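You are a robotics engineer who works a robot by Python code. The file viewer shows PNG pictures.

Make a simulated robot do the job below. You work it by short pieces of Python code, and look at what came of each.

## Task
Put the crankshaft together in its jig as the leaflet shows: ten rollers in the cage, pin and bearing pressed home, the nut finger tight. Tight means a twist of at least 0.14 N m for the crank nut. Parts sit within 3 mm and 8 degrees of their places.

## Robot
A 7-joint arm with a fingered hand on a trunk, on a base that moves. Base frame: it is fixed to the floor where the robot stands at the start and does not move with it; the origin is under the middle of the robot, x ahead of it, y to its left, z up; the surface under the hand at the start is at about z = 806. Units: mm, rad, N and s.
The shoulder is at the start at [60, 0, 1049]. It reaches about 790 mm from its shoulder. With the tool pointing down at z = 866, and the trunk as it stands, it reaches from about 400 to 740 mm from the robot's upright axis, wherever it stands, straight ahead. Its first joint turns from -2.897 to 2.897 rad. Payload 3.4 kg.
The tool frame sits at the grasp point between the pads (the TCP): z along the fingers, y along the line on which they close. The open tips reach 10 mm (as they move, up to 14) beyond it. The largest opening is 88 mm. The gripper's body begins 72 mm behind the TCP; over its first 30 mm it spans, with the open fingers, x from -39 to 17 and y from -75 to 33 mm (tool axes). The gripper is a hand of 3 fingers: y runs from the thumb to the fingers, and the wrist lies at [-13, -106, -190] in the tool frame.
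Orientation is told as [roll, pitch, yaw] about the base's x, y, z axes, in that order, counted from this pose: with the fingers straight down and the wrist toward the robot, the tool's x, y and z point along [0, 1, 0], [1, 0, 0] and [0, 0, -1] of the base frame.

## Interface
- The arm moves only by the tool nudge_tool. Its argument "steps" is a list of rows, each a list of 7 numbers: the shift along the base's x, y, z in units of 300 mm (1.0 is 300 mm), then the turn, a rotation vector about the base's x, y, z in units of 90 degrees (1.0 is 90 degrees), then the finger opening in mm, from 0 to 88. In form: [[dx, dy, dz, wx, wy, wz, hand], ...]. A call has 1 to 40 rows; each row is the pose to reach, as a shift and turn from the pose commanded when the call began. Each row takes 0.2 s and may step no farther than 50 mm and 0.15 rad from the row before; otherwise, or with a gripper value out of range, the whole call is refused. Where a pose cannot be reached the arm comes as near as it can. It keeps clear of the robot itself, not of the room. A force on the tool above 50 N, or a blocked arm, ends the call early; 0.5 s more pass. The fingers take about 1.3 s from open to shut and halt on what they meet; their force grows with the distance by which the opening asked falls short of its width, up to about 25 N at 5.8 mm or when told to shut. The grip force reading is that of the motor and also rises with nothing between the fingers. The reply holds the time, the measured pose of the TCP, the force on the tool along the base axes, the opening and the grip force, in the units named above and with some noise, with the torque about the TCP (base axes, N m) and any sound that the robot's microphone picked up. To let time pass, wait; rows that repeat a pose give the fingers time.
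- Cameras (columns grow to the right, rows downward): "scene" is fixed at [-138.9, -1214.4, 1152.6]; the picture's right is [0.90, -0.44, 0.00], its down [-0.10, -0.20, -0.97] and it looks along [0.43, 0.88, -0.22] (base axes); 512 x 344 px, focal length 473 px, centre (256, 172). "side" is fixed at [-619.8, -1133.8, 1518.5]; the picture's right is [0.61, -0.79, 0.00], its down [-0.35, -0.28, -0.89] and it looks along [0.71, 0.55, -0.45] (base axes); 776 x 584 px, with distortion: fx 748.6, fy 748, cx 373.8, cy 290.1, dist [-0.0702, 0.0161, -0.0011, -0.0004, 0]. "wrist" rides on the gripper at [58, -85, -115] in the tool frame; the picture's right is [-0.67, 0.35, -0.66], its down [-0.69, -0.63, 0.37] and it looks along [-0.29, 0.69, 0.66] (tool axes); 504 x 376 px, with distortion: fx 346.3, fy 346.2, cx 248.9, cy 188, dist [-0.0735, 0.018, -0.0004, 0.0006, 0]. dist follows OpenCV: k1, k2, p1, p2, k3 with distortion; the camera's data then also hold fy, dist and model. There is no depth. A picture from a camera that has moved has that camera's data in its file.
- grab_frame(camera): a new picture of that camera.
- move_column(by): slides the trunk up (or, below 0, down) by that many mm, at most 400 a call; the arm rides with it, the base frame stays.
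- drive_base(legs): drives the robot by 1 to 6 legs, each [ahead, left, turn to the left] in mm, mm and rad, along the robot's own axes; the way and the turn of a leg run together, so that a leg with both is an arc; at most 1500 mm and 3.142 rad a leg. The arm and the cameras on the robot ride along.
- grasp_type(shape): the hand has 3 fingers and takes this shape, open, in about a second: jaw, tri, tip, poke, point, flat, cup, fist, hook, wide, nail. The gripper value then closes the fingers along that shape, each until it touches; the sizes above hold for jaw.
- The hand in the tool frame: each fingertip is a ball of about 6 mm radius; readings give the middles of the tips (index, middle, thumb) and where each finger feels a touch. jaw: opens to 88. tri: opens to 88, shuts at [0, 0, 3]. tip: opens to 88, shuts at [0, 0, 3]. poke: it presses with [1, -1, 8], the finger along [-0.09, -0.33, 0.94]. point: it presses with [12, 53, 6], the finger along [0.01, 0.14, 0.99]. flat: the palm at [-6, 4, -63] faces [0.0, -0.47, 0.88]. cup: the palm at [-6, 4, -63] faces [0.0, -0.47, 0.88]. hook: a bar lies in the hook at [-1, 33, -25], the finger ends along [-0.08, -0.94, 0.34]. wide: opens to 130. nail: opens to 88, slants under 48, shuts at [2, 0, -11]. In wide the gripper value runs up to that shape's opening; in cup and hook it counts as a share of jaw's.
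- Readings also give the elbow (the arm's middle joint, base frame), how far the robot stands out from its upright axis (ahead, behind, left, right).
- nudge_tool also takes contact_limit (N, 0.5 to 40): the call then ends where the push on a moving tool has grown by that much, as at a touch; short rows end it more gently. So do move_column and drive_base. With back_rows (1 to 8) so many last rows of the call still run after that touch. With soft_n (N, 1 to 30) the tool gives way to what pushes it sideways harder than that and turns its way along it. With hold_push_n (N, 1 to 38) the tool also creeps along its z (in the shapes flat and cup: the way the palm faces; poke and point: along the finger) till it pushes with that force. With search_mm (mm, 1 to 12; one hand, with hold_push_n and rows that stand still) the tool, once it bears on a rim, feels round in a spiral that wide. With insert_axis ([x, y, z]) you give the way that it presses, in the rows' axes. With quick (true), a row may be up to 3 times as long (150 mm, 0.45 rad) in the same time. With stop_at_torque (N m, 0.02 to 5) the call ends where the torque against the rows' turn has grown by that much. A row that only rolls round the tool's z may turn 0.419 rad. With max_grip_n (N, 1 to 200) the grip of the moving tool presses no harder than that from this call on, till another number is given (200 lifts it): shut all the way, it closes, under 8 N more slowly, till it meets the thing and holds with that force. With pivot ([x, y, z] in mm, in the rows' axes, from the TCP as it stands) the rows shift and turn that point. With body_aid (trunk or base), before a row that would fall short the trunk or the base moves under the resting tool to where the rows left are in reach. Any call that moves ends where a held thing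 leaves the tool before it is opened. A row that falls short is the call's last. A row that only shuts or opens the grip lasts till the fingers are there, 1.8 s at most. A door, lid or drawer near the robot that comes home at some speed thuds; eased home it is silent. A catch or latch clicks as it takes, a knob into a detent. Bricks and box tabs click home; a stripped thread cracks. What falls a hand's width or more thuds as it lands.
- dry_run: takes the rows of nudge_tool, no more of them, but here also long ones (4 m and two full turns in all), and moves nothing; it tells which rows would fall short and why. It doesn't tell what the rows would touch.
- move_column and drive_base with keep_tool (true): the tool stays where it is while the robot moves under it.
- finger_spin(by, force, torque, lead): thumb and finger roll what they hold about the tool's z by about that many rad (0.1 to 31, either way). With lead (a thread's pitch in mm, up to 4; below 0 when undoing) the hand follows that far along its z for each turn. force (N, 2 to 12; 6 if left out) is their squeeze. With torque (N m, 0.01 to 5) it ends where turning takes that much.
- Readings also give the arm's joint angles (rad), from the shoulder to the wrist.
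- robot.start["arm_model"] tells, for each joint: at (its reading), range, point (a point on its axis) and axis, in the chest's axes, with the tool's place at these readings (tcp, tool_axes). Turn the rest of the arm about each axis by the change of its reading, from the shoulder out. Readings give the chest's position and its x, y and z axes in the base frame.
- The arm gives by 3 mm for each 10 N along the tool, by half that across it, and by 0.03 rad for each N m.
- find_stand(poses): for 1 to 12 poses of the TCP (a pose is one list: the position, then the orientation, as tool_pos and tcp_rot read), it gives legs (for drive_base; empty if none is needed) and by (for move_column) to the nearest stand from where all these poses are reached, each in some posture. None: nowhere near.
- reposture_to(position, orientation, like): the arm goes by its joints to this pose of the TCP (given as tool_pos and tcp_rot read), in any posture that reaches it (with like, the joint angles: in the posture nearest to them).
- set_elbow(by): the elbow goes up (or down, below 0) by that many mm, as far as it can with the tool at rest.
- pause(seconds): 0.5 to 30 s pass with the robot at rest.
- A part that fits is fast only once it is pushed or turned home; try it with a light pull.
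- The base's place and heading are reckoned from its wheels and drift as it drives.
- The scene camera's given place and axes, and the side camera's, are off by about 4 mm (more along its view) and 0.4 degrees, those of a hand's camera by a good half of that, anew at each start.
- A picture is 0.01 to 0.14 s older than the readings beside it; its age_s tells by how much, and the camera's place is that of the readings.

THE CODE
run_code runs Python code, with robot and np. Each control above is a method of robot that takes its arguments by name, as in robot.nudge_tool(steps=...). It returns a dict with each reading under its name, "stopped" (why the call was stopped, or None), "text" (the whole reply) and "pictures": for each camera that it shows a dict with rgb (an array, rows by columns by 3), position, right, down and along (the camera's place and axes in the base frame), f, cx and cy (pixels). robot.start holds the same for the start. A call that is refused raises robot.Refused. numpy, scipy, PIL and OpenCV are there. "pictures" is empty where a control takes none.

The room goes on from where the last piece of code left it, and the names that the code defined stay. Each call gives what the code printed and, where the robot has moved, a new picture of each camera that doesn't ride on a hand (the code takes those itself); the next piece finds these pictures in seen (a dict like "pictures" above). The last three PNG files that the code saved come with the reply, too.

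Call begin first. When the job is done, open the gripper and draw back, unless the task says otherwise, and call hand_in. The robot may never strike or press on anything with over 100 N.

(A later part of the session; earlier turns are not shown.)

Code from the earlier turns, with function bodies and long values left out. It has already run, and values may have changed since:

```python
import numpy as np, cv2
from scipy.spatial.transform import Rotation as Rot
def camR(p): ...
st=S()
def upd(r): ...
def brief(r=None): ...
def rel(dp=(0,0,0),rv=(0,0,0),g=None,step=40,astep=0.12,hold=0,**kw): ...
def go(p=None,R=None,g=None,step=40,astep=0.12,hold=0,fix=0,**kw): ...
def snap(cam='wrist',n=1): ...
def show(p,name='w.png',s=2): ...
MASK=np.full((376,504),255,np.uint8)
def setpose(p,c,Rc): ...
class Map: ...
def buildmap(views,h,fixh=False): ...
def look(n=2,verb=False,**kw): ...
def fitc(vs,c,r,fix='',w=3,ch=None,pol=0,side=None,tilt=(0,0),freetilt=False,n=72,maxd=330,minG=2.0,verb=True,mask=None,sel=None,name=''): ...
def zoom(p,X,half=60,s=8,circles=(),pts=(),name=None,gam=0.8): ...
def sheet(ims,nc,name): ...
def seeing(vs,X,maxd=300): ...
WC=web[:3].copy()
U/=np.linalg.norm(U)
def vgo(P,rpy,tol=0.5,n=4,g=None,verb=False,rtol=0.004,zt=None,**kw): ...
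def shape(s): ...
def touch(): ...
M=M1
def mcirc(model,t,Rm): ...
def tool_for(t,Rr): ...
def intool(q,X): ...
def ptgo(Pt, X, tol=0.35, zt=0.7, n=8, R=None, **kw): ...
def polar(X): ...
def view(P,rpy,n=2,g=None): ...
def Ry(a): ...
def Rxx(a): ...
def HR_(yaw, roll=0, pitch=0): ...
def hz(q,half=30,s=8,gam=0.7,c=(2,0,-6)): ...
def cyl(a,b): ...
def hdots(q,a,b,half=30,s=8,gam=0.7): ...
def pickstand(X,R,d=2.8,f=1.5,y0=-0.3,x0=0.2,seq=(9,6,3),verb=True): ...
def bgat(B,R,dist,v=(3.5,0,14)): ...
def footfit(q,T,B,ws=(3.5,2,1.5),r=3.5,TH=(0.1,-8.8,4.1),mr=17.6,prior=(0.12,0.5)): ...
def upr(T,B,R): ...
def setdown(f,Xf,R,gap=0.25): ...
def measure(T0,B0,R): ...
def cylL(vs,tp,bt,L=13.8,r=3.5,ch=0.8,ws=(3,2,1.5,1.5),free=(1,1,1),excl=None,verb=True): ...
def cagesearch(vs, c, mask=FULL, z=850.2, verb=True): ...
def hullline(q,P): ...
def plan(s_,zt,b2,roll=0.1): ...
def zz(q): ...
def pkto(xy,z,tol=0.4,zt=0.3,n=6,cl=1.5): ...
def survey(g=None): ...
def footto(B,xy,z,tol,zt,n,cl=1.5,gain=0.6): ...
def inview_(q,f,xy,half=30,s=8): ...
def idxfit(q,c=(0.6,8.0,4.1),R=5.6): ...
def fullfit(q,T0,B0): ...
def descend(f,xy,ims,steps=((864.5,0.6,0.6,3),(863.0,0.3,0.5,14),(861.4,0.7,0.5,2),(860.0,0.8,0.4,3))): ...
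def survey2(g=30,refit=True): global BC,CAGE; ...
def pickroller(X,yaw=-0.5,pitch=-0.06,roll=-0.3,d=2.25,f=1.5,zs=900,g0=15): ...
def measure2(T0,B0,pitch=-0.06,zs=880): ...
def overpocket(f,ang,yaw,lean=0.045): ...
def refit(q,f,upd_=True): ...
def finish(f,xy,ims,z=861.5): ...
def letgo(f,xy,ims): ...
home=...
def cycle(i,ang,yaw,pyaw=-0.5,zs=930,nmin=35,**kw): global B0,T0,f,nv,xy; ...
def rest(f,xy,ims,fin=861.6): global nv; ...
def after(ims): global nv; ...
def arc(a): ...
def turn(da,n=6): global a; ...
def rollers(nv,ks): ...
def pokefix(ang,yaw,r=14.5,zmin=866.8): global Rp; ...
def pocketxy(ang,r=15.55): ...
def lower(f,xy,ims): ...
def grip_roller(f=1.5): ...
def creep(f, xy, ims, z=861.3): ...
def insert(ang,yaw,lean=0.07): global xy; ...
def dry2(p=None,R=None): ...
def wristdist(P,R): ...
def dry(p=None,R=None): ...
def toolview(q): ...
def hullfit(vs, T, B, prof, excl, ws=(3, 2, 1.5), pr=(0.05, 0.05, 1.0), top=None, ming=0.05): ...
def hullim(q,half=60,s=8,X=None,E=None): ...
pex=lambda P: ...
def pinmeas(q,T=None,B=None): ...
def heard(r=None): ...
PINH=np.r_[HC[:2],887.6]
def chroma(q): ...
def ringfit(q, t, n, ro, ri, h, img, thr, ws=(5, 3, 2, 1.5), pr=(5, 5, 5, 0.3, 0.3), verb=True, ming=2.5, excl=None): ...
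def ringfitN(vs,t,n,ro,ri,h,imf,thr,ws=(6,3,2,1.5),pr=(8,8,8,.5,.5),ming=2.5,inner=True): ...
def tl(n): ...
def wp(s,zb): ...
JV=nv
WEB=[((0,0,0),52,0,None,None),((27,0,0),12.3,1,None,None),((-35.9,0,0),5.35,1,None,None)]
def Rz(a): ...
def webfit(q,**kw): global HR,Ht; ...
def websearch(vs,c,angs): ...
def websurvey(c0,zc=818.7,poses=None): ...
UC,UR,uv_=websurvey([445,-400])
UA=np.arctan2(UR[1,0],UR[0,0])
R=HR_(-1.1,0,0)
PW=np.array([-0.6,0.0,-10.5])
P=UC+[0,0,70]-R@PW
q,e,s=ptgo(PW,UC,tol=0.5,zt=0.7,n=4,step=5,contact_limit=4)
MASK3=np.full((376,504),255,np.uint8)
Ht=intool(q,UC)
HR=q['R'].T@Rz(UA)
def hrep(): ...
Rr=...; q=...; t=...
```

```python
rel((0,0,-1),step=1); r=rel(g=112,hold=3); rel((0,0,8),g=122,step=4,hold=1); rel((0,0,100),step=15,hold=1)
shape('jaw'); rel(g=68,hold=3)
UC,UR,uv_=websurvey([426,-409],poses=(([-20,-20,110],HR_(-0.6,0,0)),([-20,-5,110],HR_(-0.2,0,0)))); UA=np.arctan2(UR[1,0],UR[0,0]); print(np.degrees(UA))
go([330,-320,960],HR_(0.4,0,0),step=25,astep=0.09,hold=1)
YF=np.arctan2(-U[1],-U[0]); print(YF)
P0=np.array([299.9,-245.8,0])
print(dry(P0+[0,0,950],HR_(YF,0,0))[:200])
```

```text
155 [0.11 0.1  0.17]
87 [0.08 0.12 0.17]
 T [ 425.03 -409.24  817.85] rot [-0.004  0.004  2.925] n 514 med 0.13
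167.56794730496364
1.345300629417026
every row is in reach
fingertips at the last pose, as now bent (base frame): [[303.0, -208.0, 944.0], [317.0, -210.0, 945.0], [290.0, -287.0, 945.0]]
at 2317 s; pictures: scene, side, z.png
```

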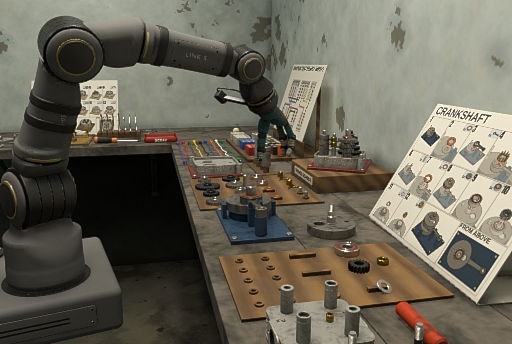

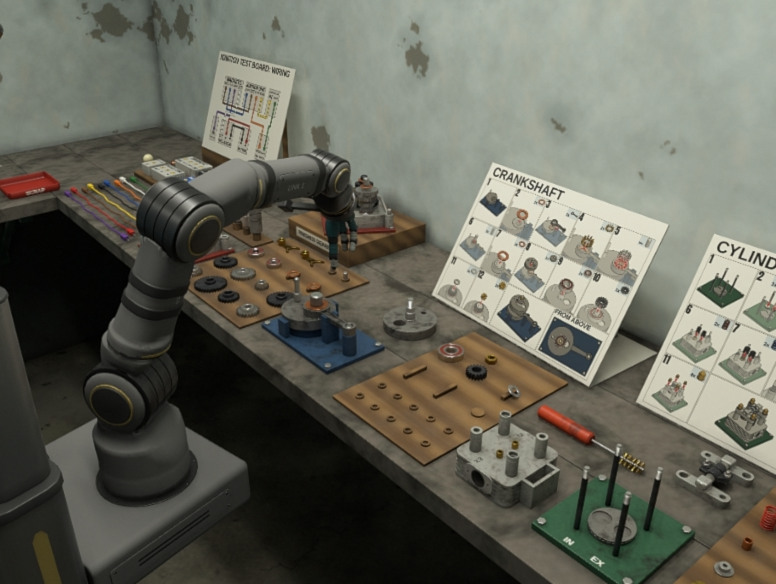

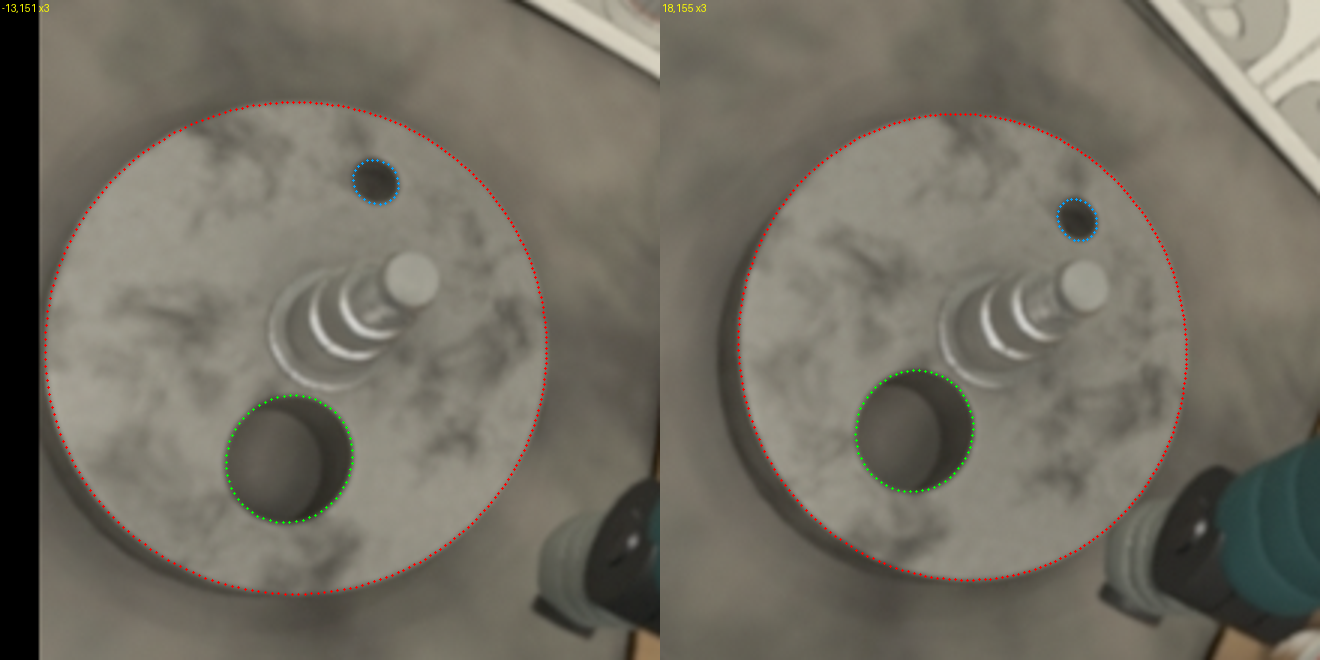

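```python
mv=[]
for dP,yw,ro,pi_ in (([0,-10,950],0.9,0,0),([0,0,950],YF,0,0),([0,0,925],YF,0,0),([25,-5,930],YF,0,0),([-25,5,930],YF,0,0),([5,25,935],YF,0,0),([-5,-25,930],YF,0,0),([30,30,945],YF+0.12,0,0),([30,20,930],1.1,0.1,0.1),([-15,-15,925],YF,-0.2,0),([0,0,965],YF,0,0)):
    q=view(P0+dP,HR_(yw,ro,pi_),n=3)
    if q: mv.append(q); print(q['n'],q['sd'].round(2),q['dv'].round(1),st.r['elbow'])
show(mv[2])
```

```text
85 [0.1  0.1  0.18] [-0.4 -0.  -0.2] [-56.5, -429.9, 1157.9]
58 [0.12 0.11 0.2 ] [-0.1  1.6  0.3] [-9.1, -451.5, 1123.2]
60 [0.09 0.09 0.19] [0.2 0.1 0.4] [-7.8, -456.0, 1116.8]
53 [0.09 0.1  0.2 ] [-0.3 -0.7  0.4] [19.4, -447.7, 1104.9]
13 [0.15 0.14 0.37] [-1.7 -0.3  0. ] [-29.1, -458.8, 1128.4]
50 [0.11 0.1  0.21] [-0.1  0.1  0.1] [2.7, -446.2, 1119.3]
47 [0.11 0.11 0.22] [-0.9  0.3  0.6] [-14.9, -464.5, 1117.2]
39 [0.12 0.13 0.26] [-0.1 -0.8 -0.6] [37.2, -427.8, 1099.4]
56 [0.1  0.1  0.18] [-0.1 -0.9  0.1] [25.2, -418.8, 1114.8]
34 [0.13 0.13 0.27] [-0.6  0.2  0.1] [-55.9, -464.3, 1138.8]
57 [0.13 0.13 0.21] [-1.3  0.5  0.6] [-6.6, -448.3, 1123.1]
at 2332 s; pictures: scene, side, w.png
```

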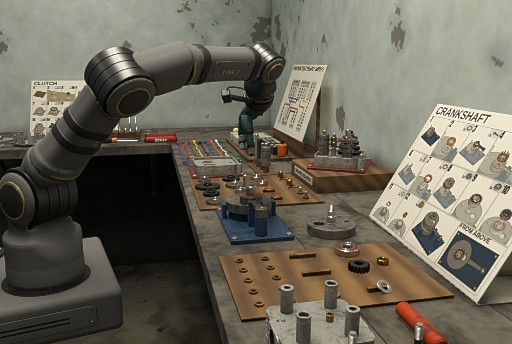

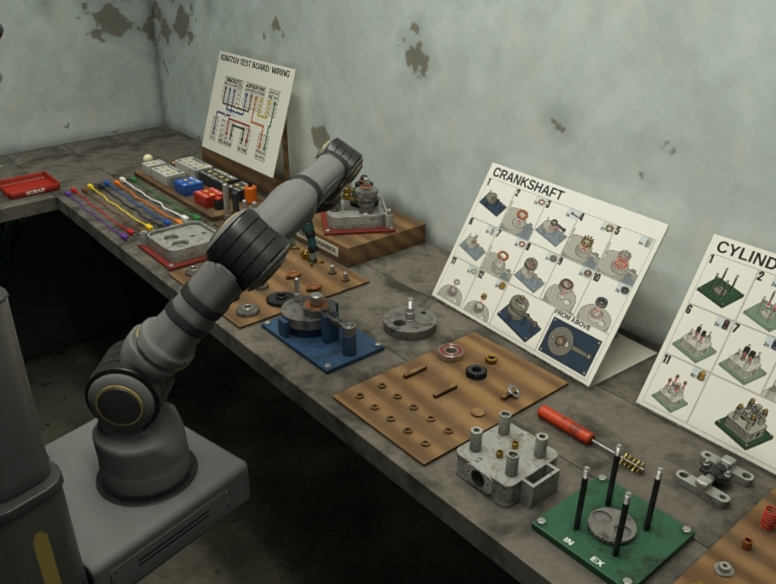

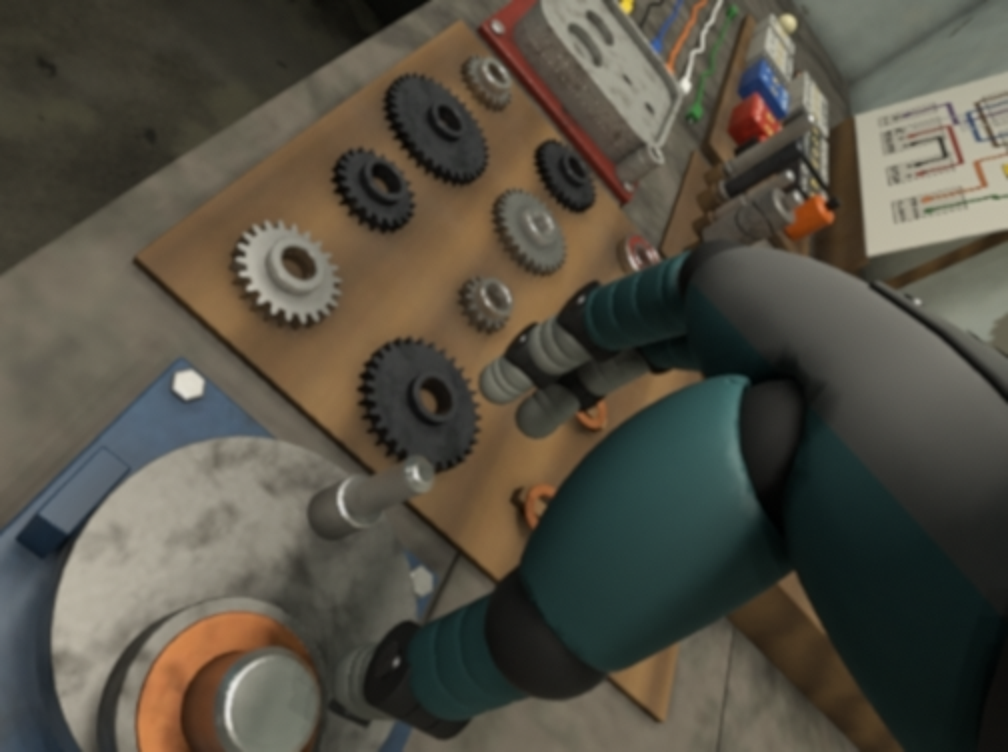

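```python
M1=M
raws=[]
for v in mv:
    w=dict(v); w.pop('loc',None); w.pop('mask',None); raws.append(w)
M2=buildmap(raws,M.h.copy(),fixh=True)
# rigid tie to the main map
ok=[i for i,v in enumerate(mv) if v['n']>45]
rv=np.mean([Rot.from_matrix(camR(mv[i]).T@camR(M2.views[i])).as_rotvec() for i in ok],0); Rt=Rot.from_rotvec(rv).as_matrix()
D=np.array([np.array(mv[i]['position'])-Rt@M2.views[i]['position'] for i in ok]); print(rv*1000,D.std(0)); dt=D.mean(0)
M2.X=M2.X@Rt.T+dt; M2.views=[setpose(v,Rt@v['position']+dt,Rt@camR(v).T) for v in M2.views]; M2.off=M1.off.copy()
for v in M2.views: v['mask']=MASK
print(len(M2.X))
DW_=np.array([303.6,-228.75,898.])
def measure_jig(vs):
    a=fitc(vs,np.r_[WC[:2],848.1],52,fix='r',w=2,name='lower web')
    b=fitc(vs,PINH,10.2,w=2,name='pin top')
    c=fitc(vs,DW_,3.6,w=2,name='dowel top')
measure_jig(M2.views); measure_jig(JV)
PD=[(0,3.6),(1.5,5),(28,5)]
for vs in (M2.views[1:9],JV):
    vs=seeing(vs,DW_); hullfit(vs,DW_,DW_-[0,0,28],PD,lambda P:np.zeros(len(P),bool),pr=(0.1,0.1,0.1))
sheet([zoom(v,DW_-[0,0,15],40,6,circles=[(DW_,3.6),(DW_-[0,0,31],7.5)]) for v in M2.views[1:7]],3,'z.png')
```

```text
tracks 872 obs 5174 med 0.155 h [ 0.095 -0.958  2.165] [-5.565  5.795 -1.449] sd [0. 0. 0.] [0. 0. 0.] view rms [0.59  0.645 0.427 1.024 1.088 1.528]
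tracks 845 obs 5117 med 0.152 h [ 0.095 -0.958  2.165] [-5.565  5.795 -1.449] sd [0. 0. 0.] [0. 0. 0.] view rms [0.598 0.643 0.436 1.03  1.151 1.536]
per view [329 481 492 451 312 472 383 403 351 306 472]
[ 0.089 -0.369 -0.023] [0.257 0.149 0.225]
845
lower web c [ 295.89 -263.78  847.78] r 52.0  views 11 n 336 med 0.13
pin top c [ 290.11 -290.93  887.56] r 10.2  views 8 n 316 med 0.22
dowel top c [ 303.56 -228.57  897.5 ] r 2.79  views 7 n 418 med 0.24
lower web c [ 295.85 -263.89  847.73] r 52.0  views 4 n 175 med 0.24
pin top c [ 289.65 -290.47  887.64] r 9.85  views 4 n 273 med 0.28
dowel top c [ 303.73 -228.76  897.97] r 3.04  views 2 n 144 med 0.12
T [ 304.02 -228.28  897.01] B [ 303.59 -228.97  869.01] n 390 med 0.17
T [ 303.9  -228.83  896.4 ] B [ 303.59 -228.63  868.4 ] n 266 med 0.16
at 2332 s; pictures: z.png
```

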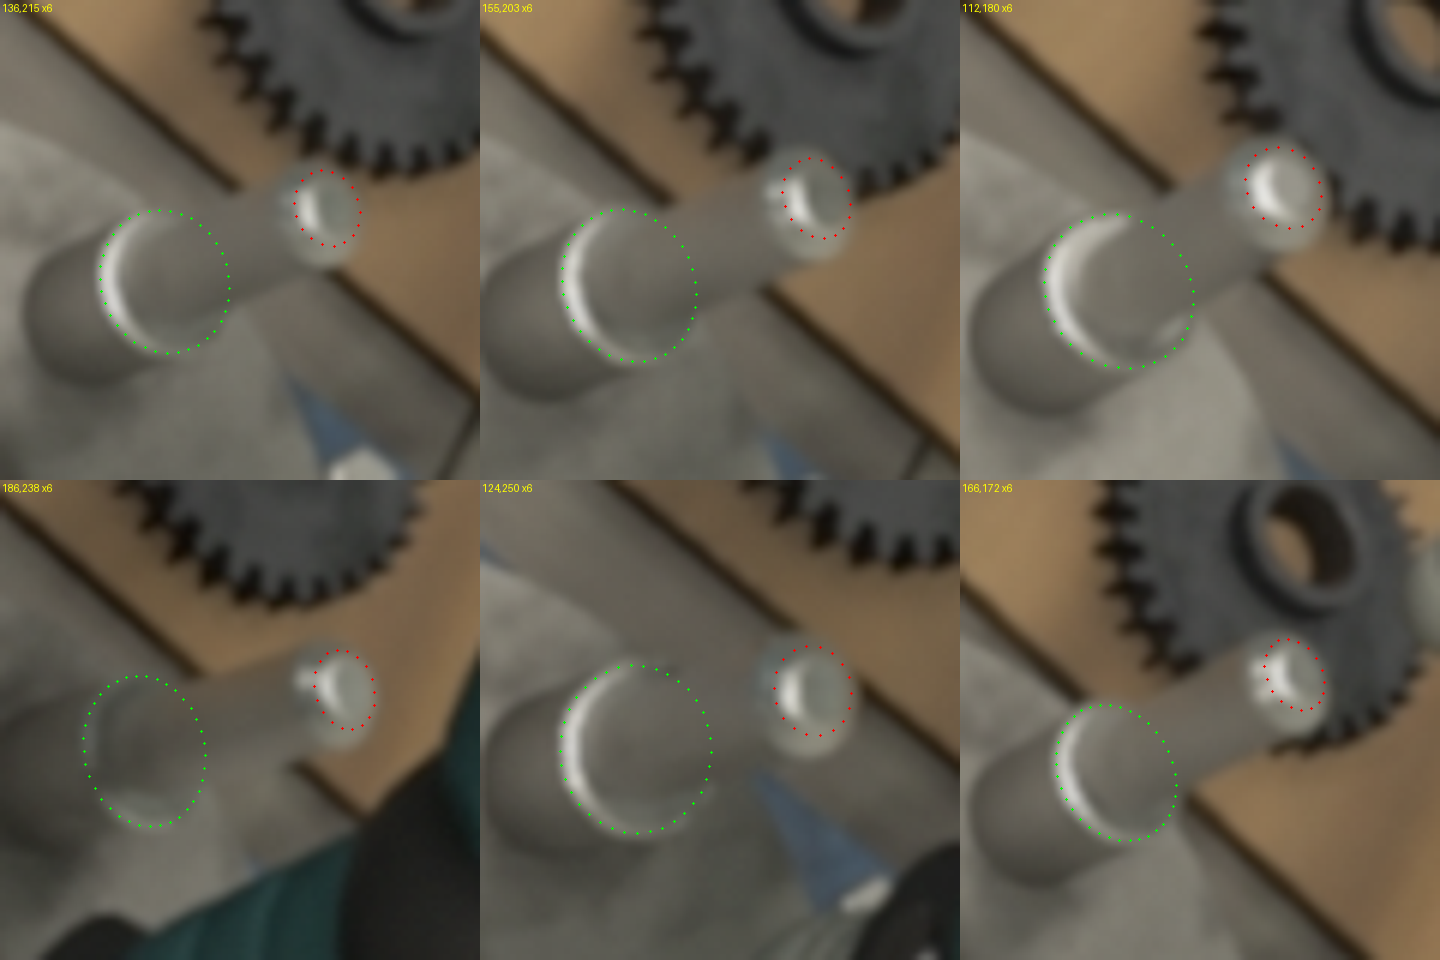

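```python
Mm=Map(); Mm.X=np.r_[M1.X,M2.X]; Mm.oj=np.r_[M1.oj,M2.oj+len(M1.X)]; Mm.de=np.r_[M1.de,M2.de]; Mm.h=M1.h; Mm.off=M1.off; Mm.views=M1.views+M2.views; M=Mm
go([330,-320,965],HR_(0.4,0,0),step=25,astep=0.09,hold=1); home()
def tipsavg(n=5):
    T=[]
    for i in range(n): rel(); T.append(st.r['fingertips'])
    return np.mean(T,0).round(1).tolist()
ims=[]
for s in ('jaw','tri'):
    shape(s)
    for g in (74,64):
        rel(g=g,hold=3); print(s,g,st.r['finger_gap'],tipsavg())
    q=look(n=1); s_=snap('scene',3); ims.append(zoom(s_,q['P']+[0,0,30],45,9))
sheet(ims,2,'z.png')
```

```text
elbow [-93.7, -334.3, 1190.2]
jaw 74 74.8 [[5.4, 42.6, 2.0], [-8.7, 43.4, 2.7], [0.2, -44.4, 2.5]]
jaw 64 63.8 [[4.9, 37.0, 3.4], [-8.6, 38.1, 2.3], [-0.1, -38.7, 3.0]]
tri 74 74.7 [[6.2, 42.5, 3.3], [-7.1, 43.0, 2.9], [0.6, -44.7, 3.1]]
tri 64 63.9 [[7.5, 36.9, 3.3], [-7.4, 38.3, 3.6], [0.7, -38.0, 2.8]]
at 2352 s; pictures: scene, side, z.png
```

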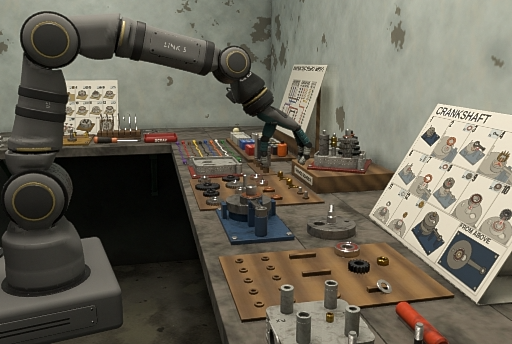

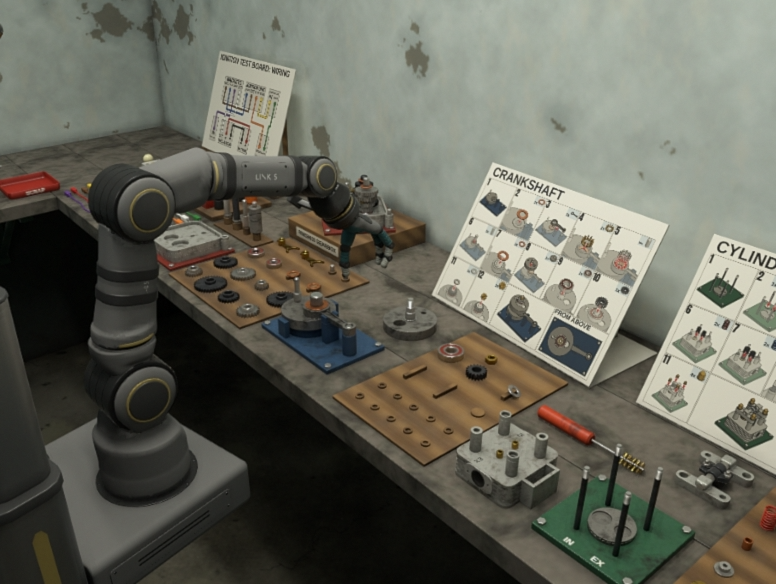

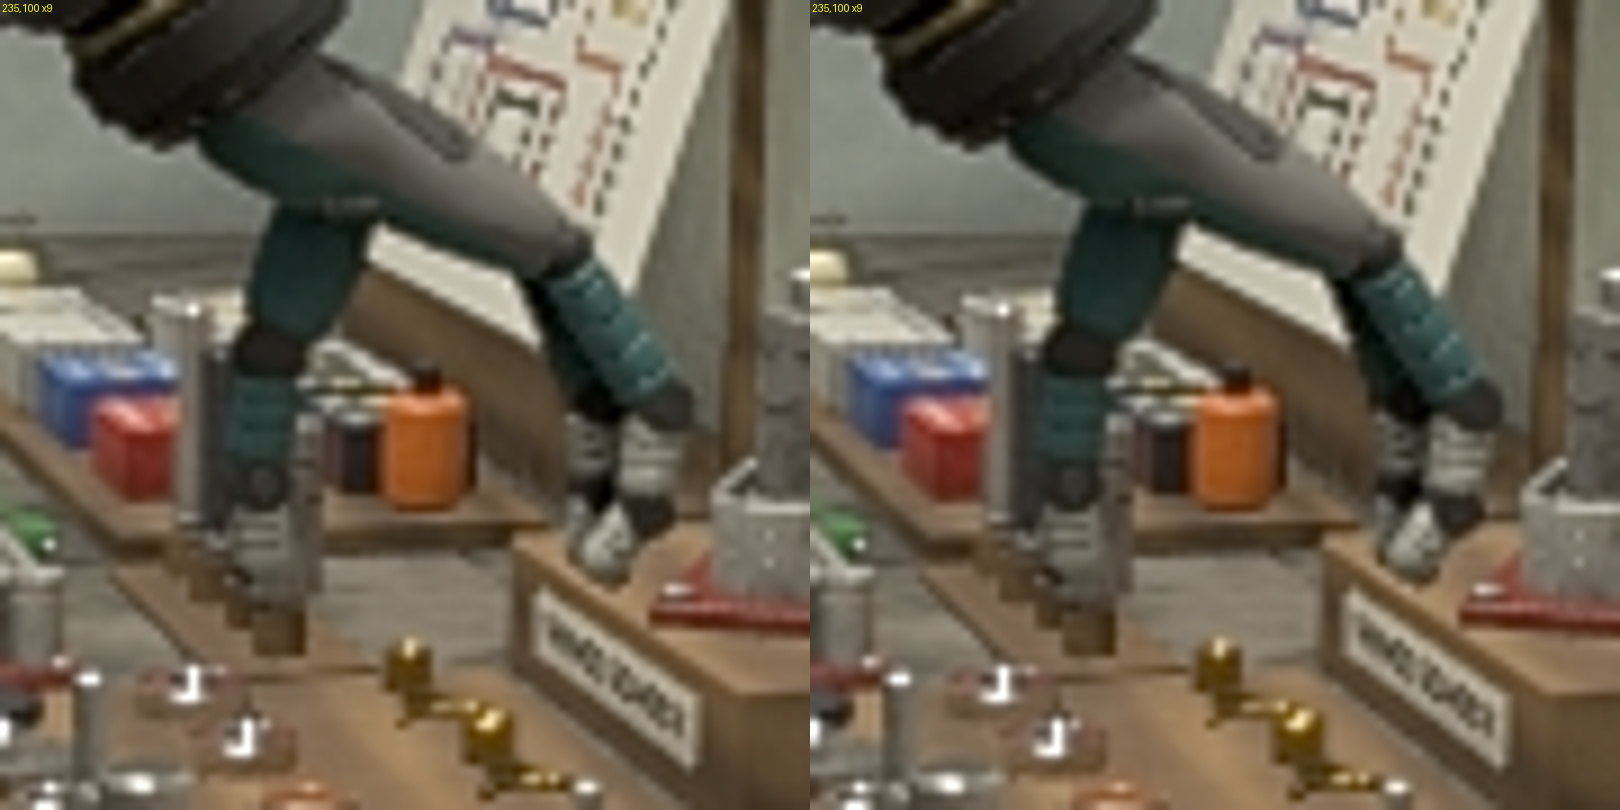

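```python
rel(g=74,hold=2)
R=HR_(UA-np.pi,0,0); PW=np.array([0.4,-18.7,-4.4])
P=UC+[0,0,75]-R@PW; assert dry(P,R).startswith('every'); go(P,R,step=20,astep=0.09,hold=1)
q=vgo(UC+[0,0,22]-R@PW,R,tol=0.8,n=2,rtol=0.008,step=6,contact_limit=3)
MASK2=np.full((376,504),255,np.uint8); cv2.fillPoly(MASK2,[np.array([(158,376),(158,335),(185,308),(235,285),(255,240),(270,222),(236,215),(236,180),(290,140),(345,112),(504,150),(504,376)])],0)
Ht=intool(q,UC); HR=q['R'].T@Rz(UA); t,Rr=webfit(q); hrep()
q,e,s=ptgo(PW,t,tol=0.5,zt=0.7,n=4,step=3,contact_limit=3); print(e,s,q['n'],q['sd'])
Ht=intool(q,t); HR=q['R'].T@Rr; t,Rr=webfit(q); hrep(); touch()
zoom(q,q['P'],185,2.6,circles=mcirc(WEB,t,Rr),name='z.png')
```

```text
at [ 443.67 -413.54  834.36] rpy [ 0.003  0.002 -0.22 ] err [-0.46 -0.12  1.1 ] n 34 sd [0.1  0.1  0.17]
 T [ 425.43 -409.6   817.11] rot [-0.005  0.014  2.924] n 136 med 0.14
   in hand [ -0.19 -18.62  17.28] rot [-0.002 -0.016] ang -90.14 [0.0, -0.2, 0.1] [0.02, 0.01, 0.0] 74.2 0.1
[0.039 0.179 0.433] None 23 [0.129 0.101 0.168]
 T [ 425.18 -409.48  818.13] rot [0.001 0.005 2.929] n 88 med 0.12
   in hand [  0.65 -18.98  -5.86] rot [ 0.005 -0.008] ang -90.46 [-0.1, -0.2, -0.6] [0.02, 0.0, 0.01] 74.0 0.1
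    [] [[7.3, 43.1, 3.8], [-7.5, 43.6, 3.1], [-0.1, -44.7, 2.3]]
at 2362 s; pictures: scene, side, z.png
```

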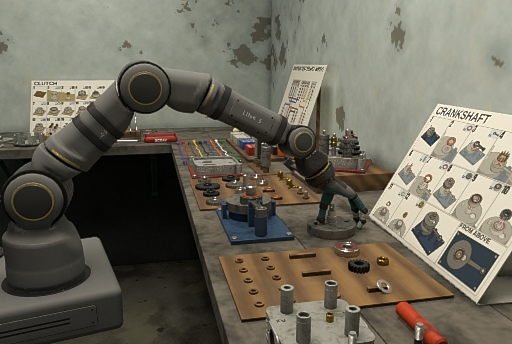

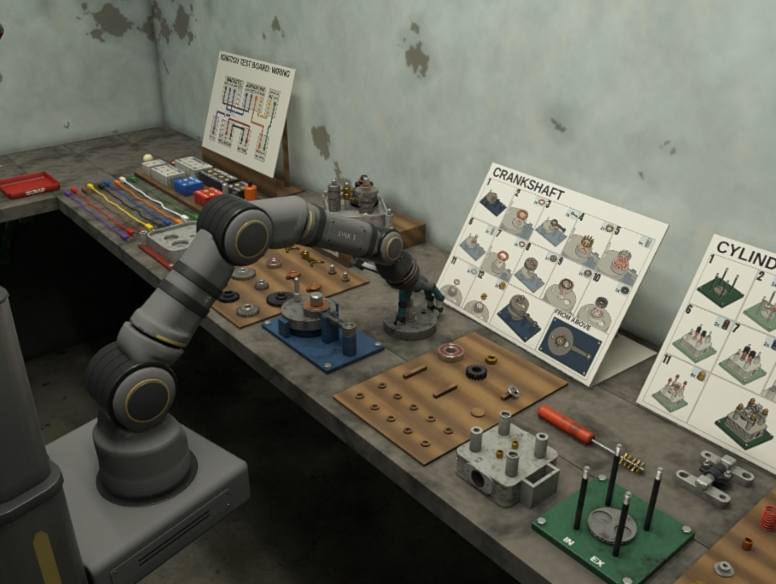

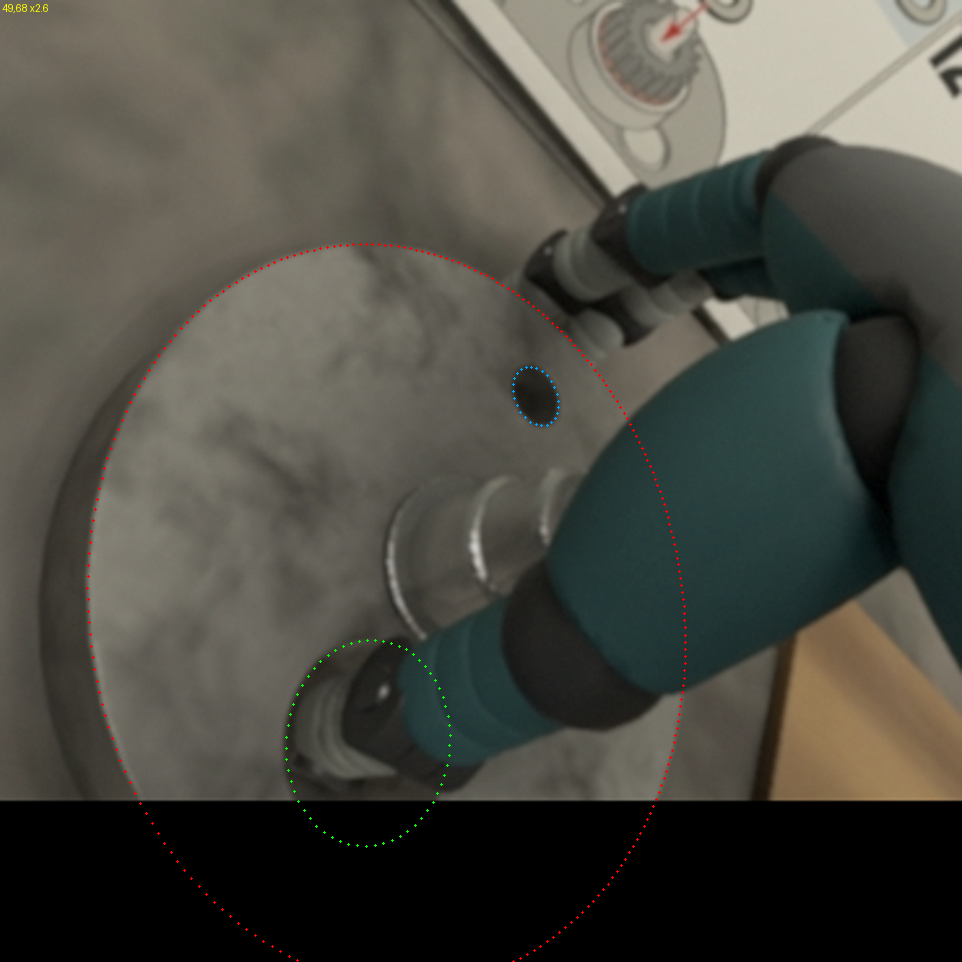

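```python
MASK2[215:300,178:260][:]=MASK2[215:300,178:260]; cv2.circle(MASK2,(185,335),30,0,-1)
rel(g=68,hold=2); touch(); r=rel(g=50,hold=4); brief(); touch(); q=look(n=2); webfit(q); hrep()
for i in range(3):
    r=rel((0,0,4),step=1.5,hold=2); q=look(n=1); t,Rr=webfit(q); hrep()
for i in range(3):
    r=upd(robot.pause(seconds=2)); q=look(n=2); t,Rr=webfit(q); hrep()
touch()
zoom(q,q['P'],185,2.6,circles=mcirc(WEB,t,Rr),name='z.png')
```

```text
[] [[6.8, 38.6, 4.3], [-7.0, 40.1, 2.4], [-0.2, -40.7, 2.1]]
t 2365.2 pos [442.0, -413.0, 812.2] rot [0.002, 0.003, -0.223] F [-0.69, 0.01, -0.01] T [0.02, 0.04, -0.04] gap 61.5 gf 25.6 stop: None
    touch: [[6.1, 32.9, 4.2], [-6.8, 33.1, 4.6], [-0.1, -32.3, 3.4]] | joints allow a turn about the tool's z of: [1.222, -1.222]
    ['touch: [[6.1, 32.9, 4.2], [-6.8, 33.1, 4.6], [-0.1, -32.3, 3.4]]'] [[7.8, 36.3, 4.6], [-7.1, 36.4, 2.9], [-0.4, -37.2, 3.4]]
 T [ 425.17 -409.31  818.02] rot [-0.001  0.008  2.927] n 90 med 0.12
   in hand [  0.73 -18.63  -5.2 ] rot [ 0.001 -0.012] ang -90.48 [-0.69, 0.01, -0.01] [0.02, 0.04, -0.04] 61.5 25.6
 T [ 425.54 -409.17  817.3 ] rot [-0.003  0.015  2.924] n 93 med 0.14
   in hand [  0.6  -18.3   -3.74] rot [-0.    -0.021] ang -90.33 [-0.26, -0.64, -8.69] [-0.03, 0.02, 0.01] 61.7 25.2
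 T [ 427.22 -408.98  819.76] rot [0.011 0.037 2.913] n 96 med 0.13
   in hand [  1.24 -18.07  -3.1 ] rot [ 0.012 -0.036] ang -89.63 [0.15, 0.06, -13.09] [-0.07, -0.23, -0.02] 60.0 24.9
 T [ 428.3  -408.55  828.3 ] rot [0.008 0.039 2.913] n 96 med 0.16
   in hand [  1.32 -18.05  -3.06] rot [ 0.011 -0.036] ang -89.56 [-0.05, 0.12, -12.87] [-0.08, -0.25, 0.03] 60.0 25.1
 T [ 427.9  -408.95  828.33] rot [0.008 0.034 2.921] n 97 med 0.15
   in hand [  1.14 -18.11  -3.14] rot [ 0.011 -0.035] ang -90.07 [0.1, 0.1, -12.82] [-0.05, -0.19, 0.01] 58.2 24.9
 T [ 427.98 -408.97  828.24] rot [0.01  0.034 2.92 ] n 96 med 0.15
   in hand [  1.14 -18.09  -3.12] rot [ 0.012 -0.035] ang -90.03 [-0.11, 0.02, -12.95] [-0.07, -0.22, -0.03] 58.2 24.9
 T [ 427.87 -408.91  828.35] rot [0.009 0.034 2.921] n 96 med 0.16
   in hand [  1.14 -18.1   -3.15] rot [ 0.012 -0.036] ang -90.07 [0.01, 0.04, -12.85] [-0.09, -0.19, 0.0] 58.2 25.2
    ['touch: [[8.1, 32.8, 3.9], [-6.0, 33.3, 4.7], [0.9, -32.3, 3.0]]'] [[7.6, 36.7, 3.3], [-7.4, 36.5, 4.3], [1.2, -36.2, 1.9]]
at 2375 s; pictures: scene, side, z.png
```

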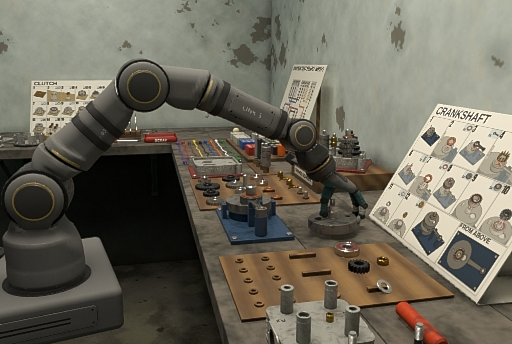

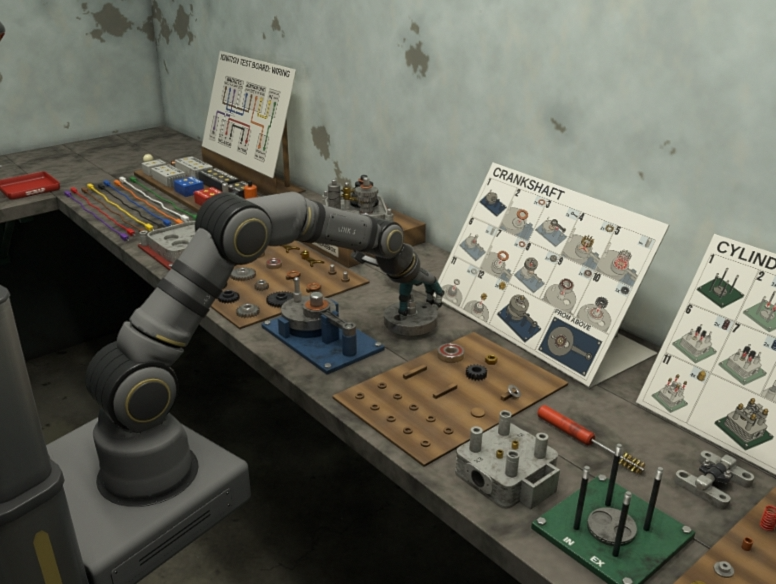

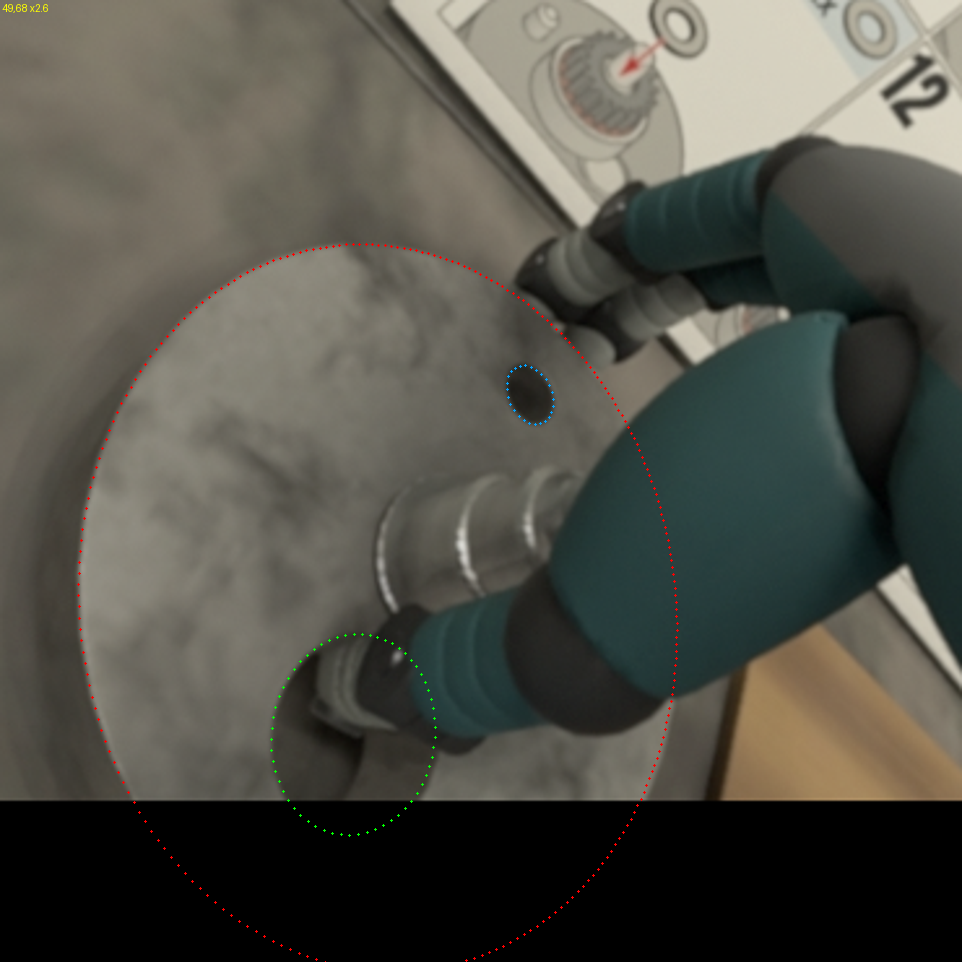

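```python
MASK2=np.full((376,504),255,np.uint8); cv2.fillPoly(MASK2,[np.array([(166,315),(165,346),(200,360),(230,362),(240,376),(504,376),(504,150),(345,112),(285,133),(243,168),(243,186),(268,202),(283,216),(262,246),(238,258),(215,288),(185,296)])],0)
t,Rr=webfit(q,ws=(2,1.5,1.25)); hrep()
for P,yw in (([440,-408,880],-0.22),([425,-390,935],-0.1),([360,-310,937],0.6),([299,-246,937],YF)):
    R=HR_(yw,0,0); assert dry(P,R).startswith('every'); r=go(P,R,step=7,astep=0.04,hold=2); q=look(n=1); t,Rr=webfit(q,ws=(3,2,1.5,1.25)); hrep(); print(q['n'],r['stopped'])
    if r['stopped'] or Ht[2]>-1.5: break
touch(); zoom(q,q['P'],185,2.6,circles=mcirc(WEB,t,Rr),name='z.png'); print(st.r['elbow'])
```

```text
T [ 427.77 -408.88  828.44] rot [0.006 0.033 2.923] n 115 med 0.17
   in hand [  1.15 -18.21  -3.24] rot [ 0.009 -0.034] ang -90.15 [0.01, 0.04, -12.85] [-0.09, -0.19, 0.0] 58.2 25.2
 T [ 420.16 -404.69  879.29] rot [0.016 0.035 2.926] n 114 med 0.17
   in hand [  1.17 -18.11  -2.71] rot [ 0.012 -0.04 ] ang -90.28 [-0.04, 0.1, -12.77] [-0.06, -0.22, 0.0] 58.1 25.0
49 None
 T [ 406.82 -385.76  938.5 ] rot [0.024 0.053 3.041] n 117 med 0.18
   in hand [  0.92 -18.15  -1.89] rot [ 0.019 -0.046] ang -89.6 [-0.17, 0.26, -12.72] [-0.03, -0.21, -0.05] 59.6 25.2
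32 None
 T [ 348.09 -320.    937.24] rot [ 0.026  0.06  -2.533] n 113 med 0.12
   in hand [  0.52 -18.17  -1.25] rot [ 0.031 -0.057] ang -90.74 [-0.38, -0.15, -12.76] [0.13, -0.16, -0.03] 57.9 25.1
64 None
    ['touch: [[7.7, 33.5, 4.3], [-7.0, 32.8, 4.0], [0.1, -32.8, 0.7]]'] [[6.1, 35.6, 3.8], [-7.4, 36.5, 4.3], [0.1, -36.4, 3.4]]
[-28.4, -368.2, 1162.2]
at 2384 s; pictures: scene, side, z.png
```

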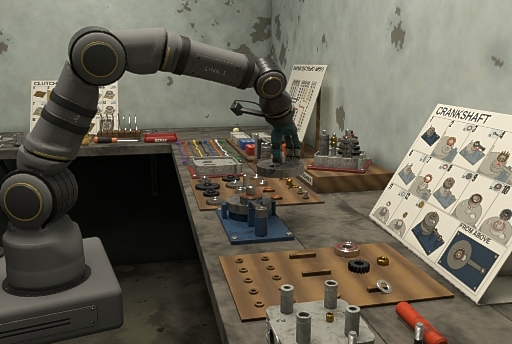

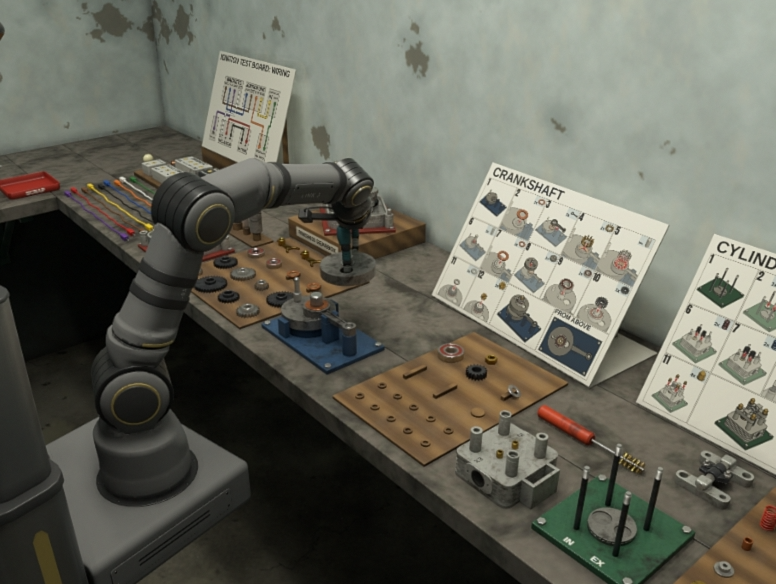

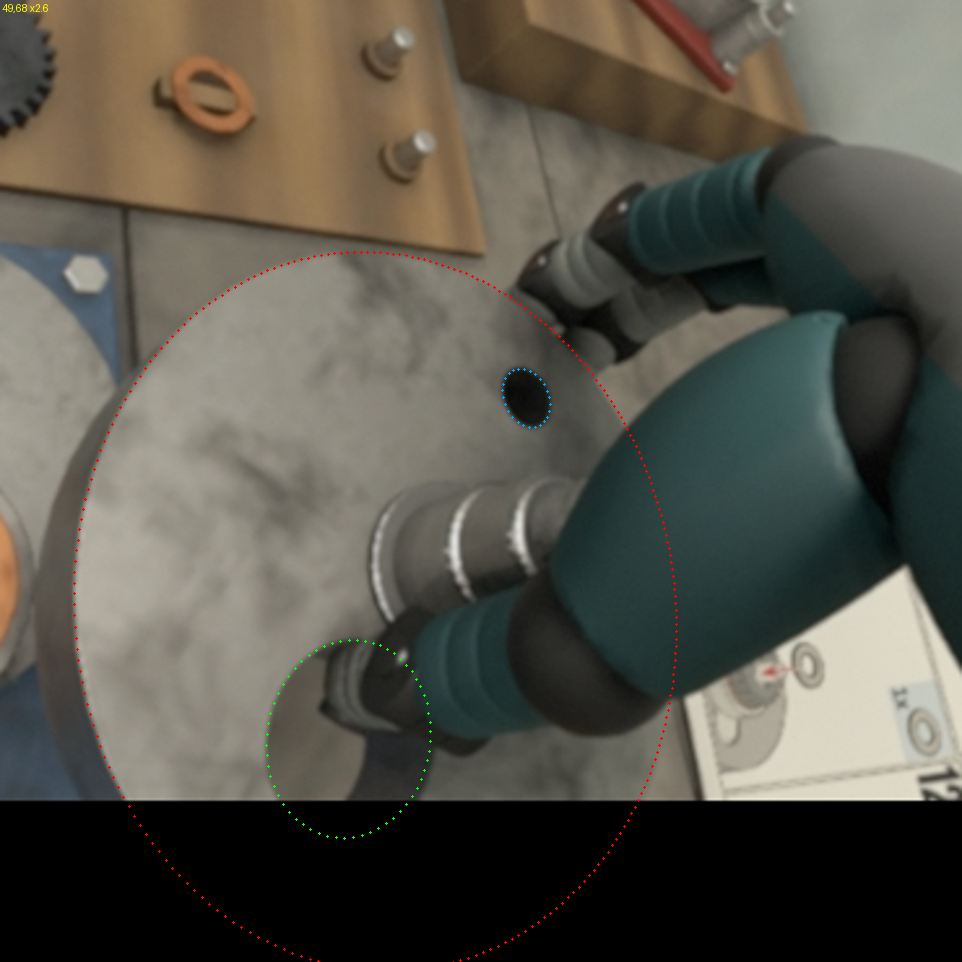

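```python
AF=np.radians(-102.65); WF=np.array([295.8,-263.88])
def smooth(dp,rv,n,hold=1,**kw):
    s=(1-np.cos(np.pi*np.arange(1,n+1)/n))/2
    rows=[[float(x) for x in list(np.array(dp)*k/300)+list(np.array(rv)*k/(np.pi/2))+[st.grip]] for k in s]
    return upd(robot.nudge_tool(steps=rows+[rows[-1]]*hold,**kw))
def webto(z,n,q,**kw):
    P,R=tool_for(np.r_[WF,z],Rz(AF)); r=smooth(P-q['P'],Rot.from_matrix(R@q['R'].T).as_rotvec(),n,hold=2,**kw)
    q=look(n=1); t,Rr=webfit(q,ws=(3,2,1.5,1.25),verb=False)
    pb=t+Rr@[27,0,-20]; ps=t+Rr@[-35.9,0,-20]
    print('n',q['n'],'z',t[2].round(1),'big',(pb[:2]-(WF+27*np.array([np.cos(AF),np.sin(AF)]))).round(2),'small',(ps[:2]-(WF-35.9*np.array([np.cos(AF),np.sin(AF)]))).round(2),'normal',Rr[:2,2].round(3),r['stopped']); hrep()
    return q,t,Rr
q,t,Rr=webto(927,20,q)
zoom(q,q['P'],185,2.6,circles=mcirc(WEB,t,Rr),name='z.png'); touch()
```

```text
n 335 z 926.7 big [-2.07 -1.31] small [-2.21 -1.28] normal [0.008 0.005] None
   in hand [  0.74 -18.37  -1.02] rot [ 0.024 -0.053] ang -90.7 [0.09, 0.26, -13.08] [0.18, -0.08, 0.01] 57.9 25.0
    ['touch: [[6.8, 32.9, 4.2], [-7.0, 33.2, 4.5], [0.0, -32.1, 0.6]]'] [[6.1, 35.6, 3.8], [-7.4, 36.5, 4.3], [0.1, -36.4, 3.4]]
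at 2389 s; pictures: scene, side, z.png
```

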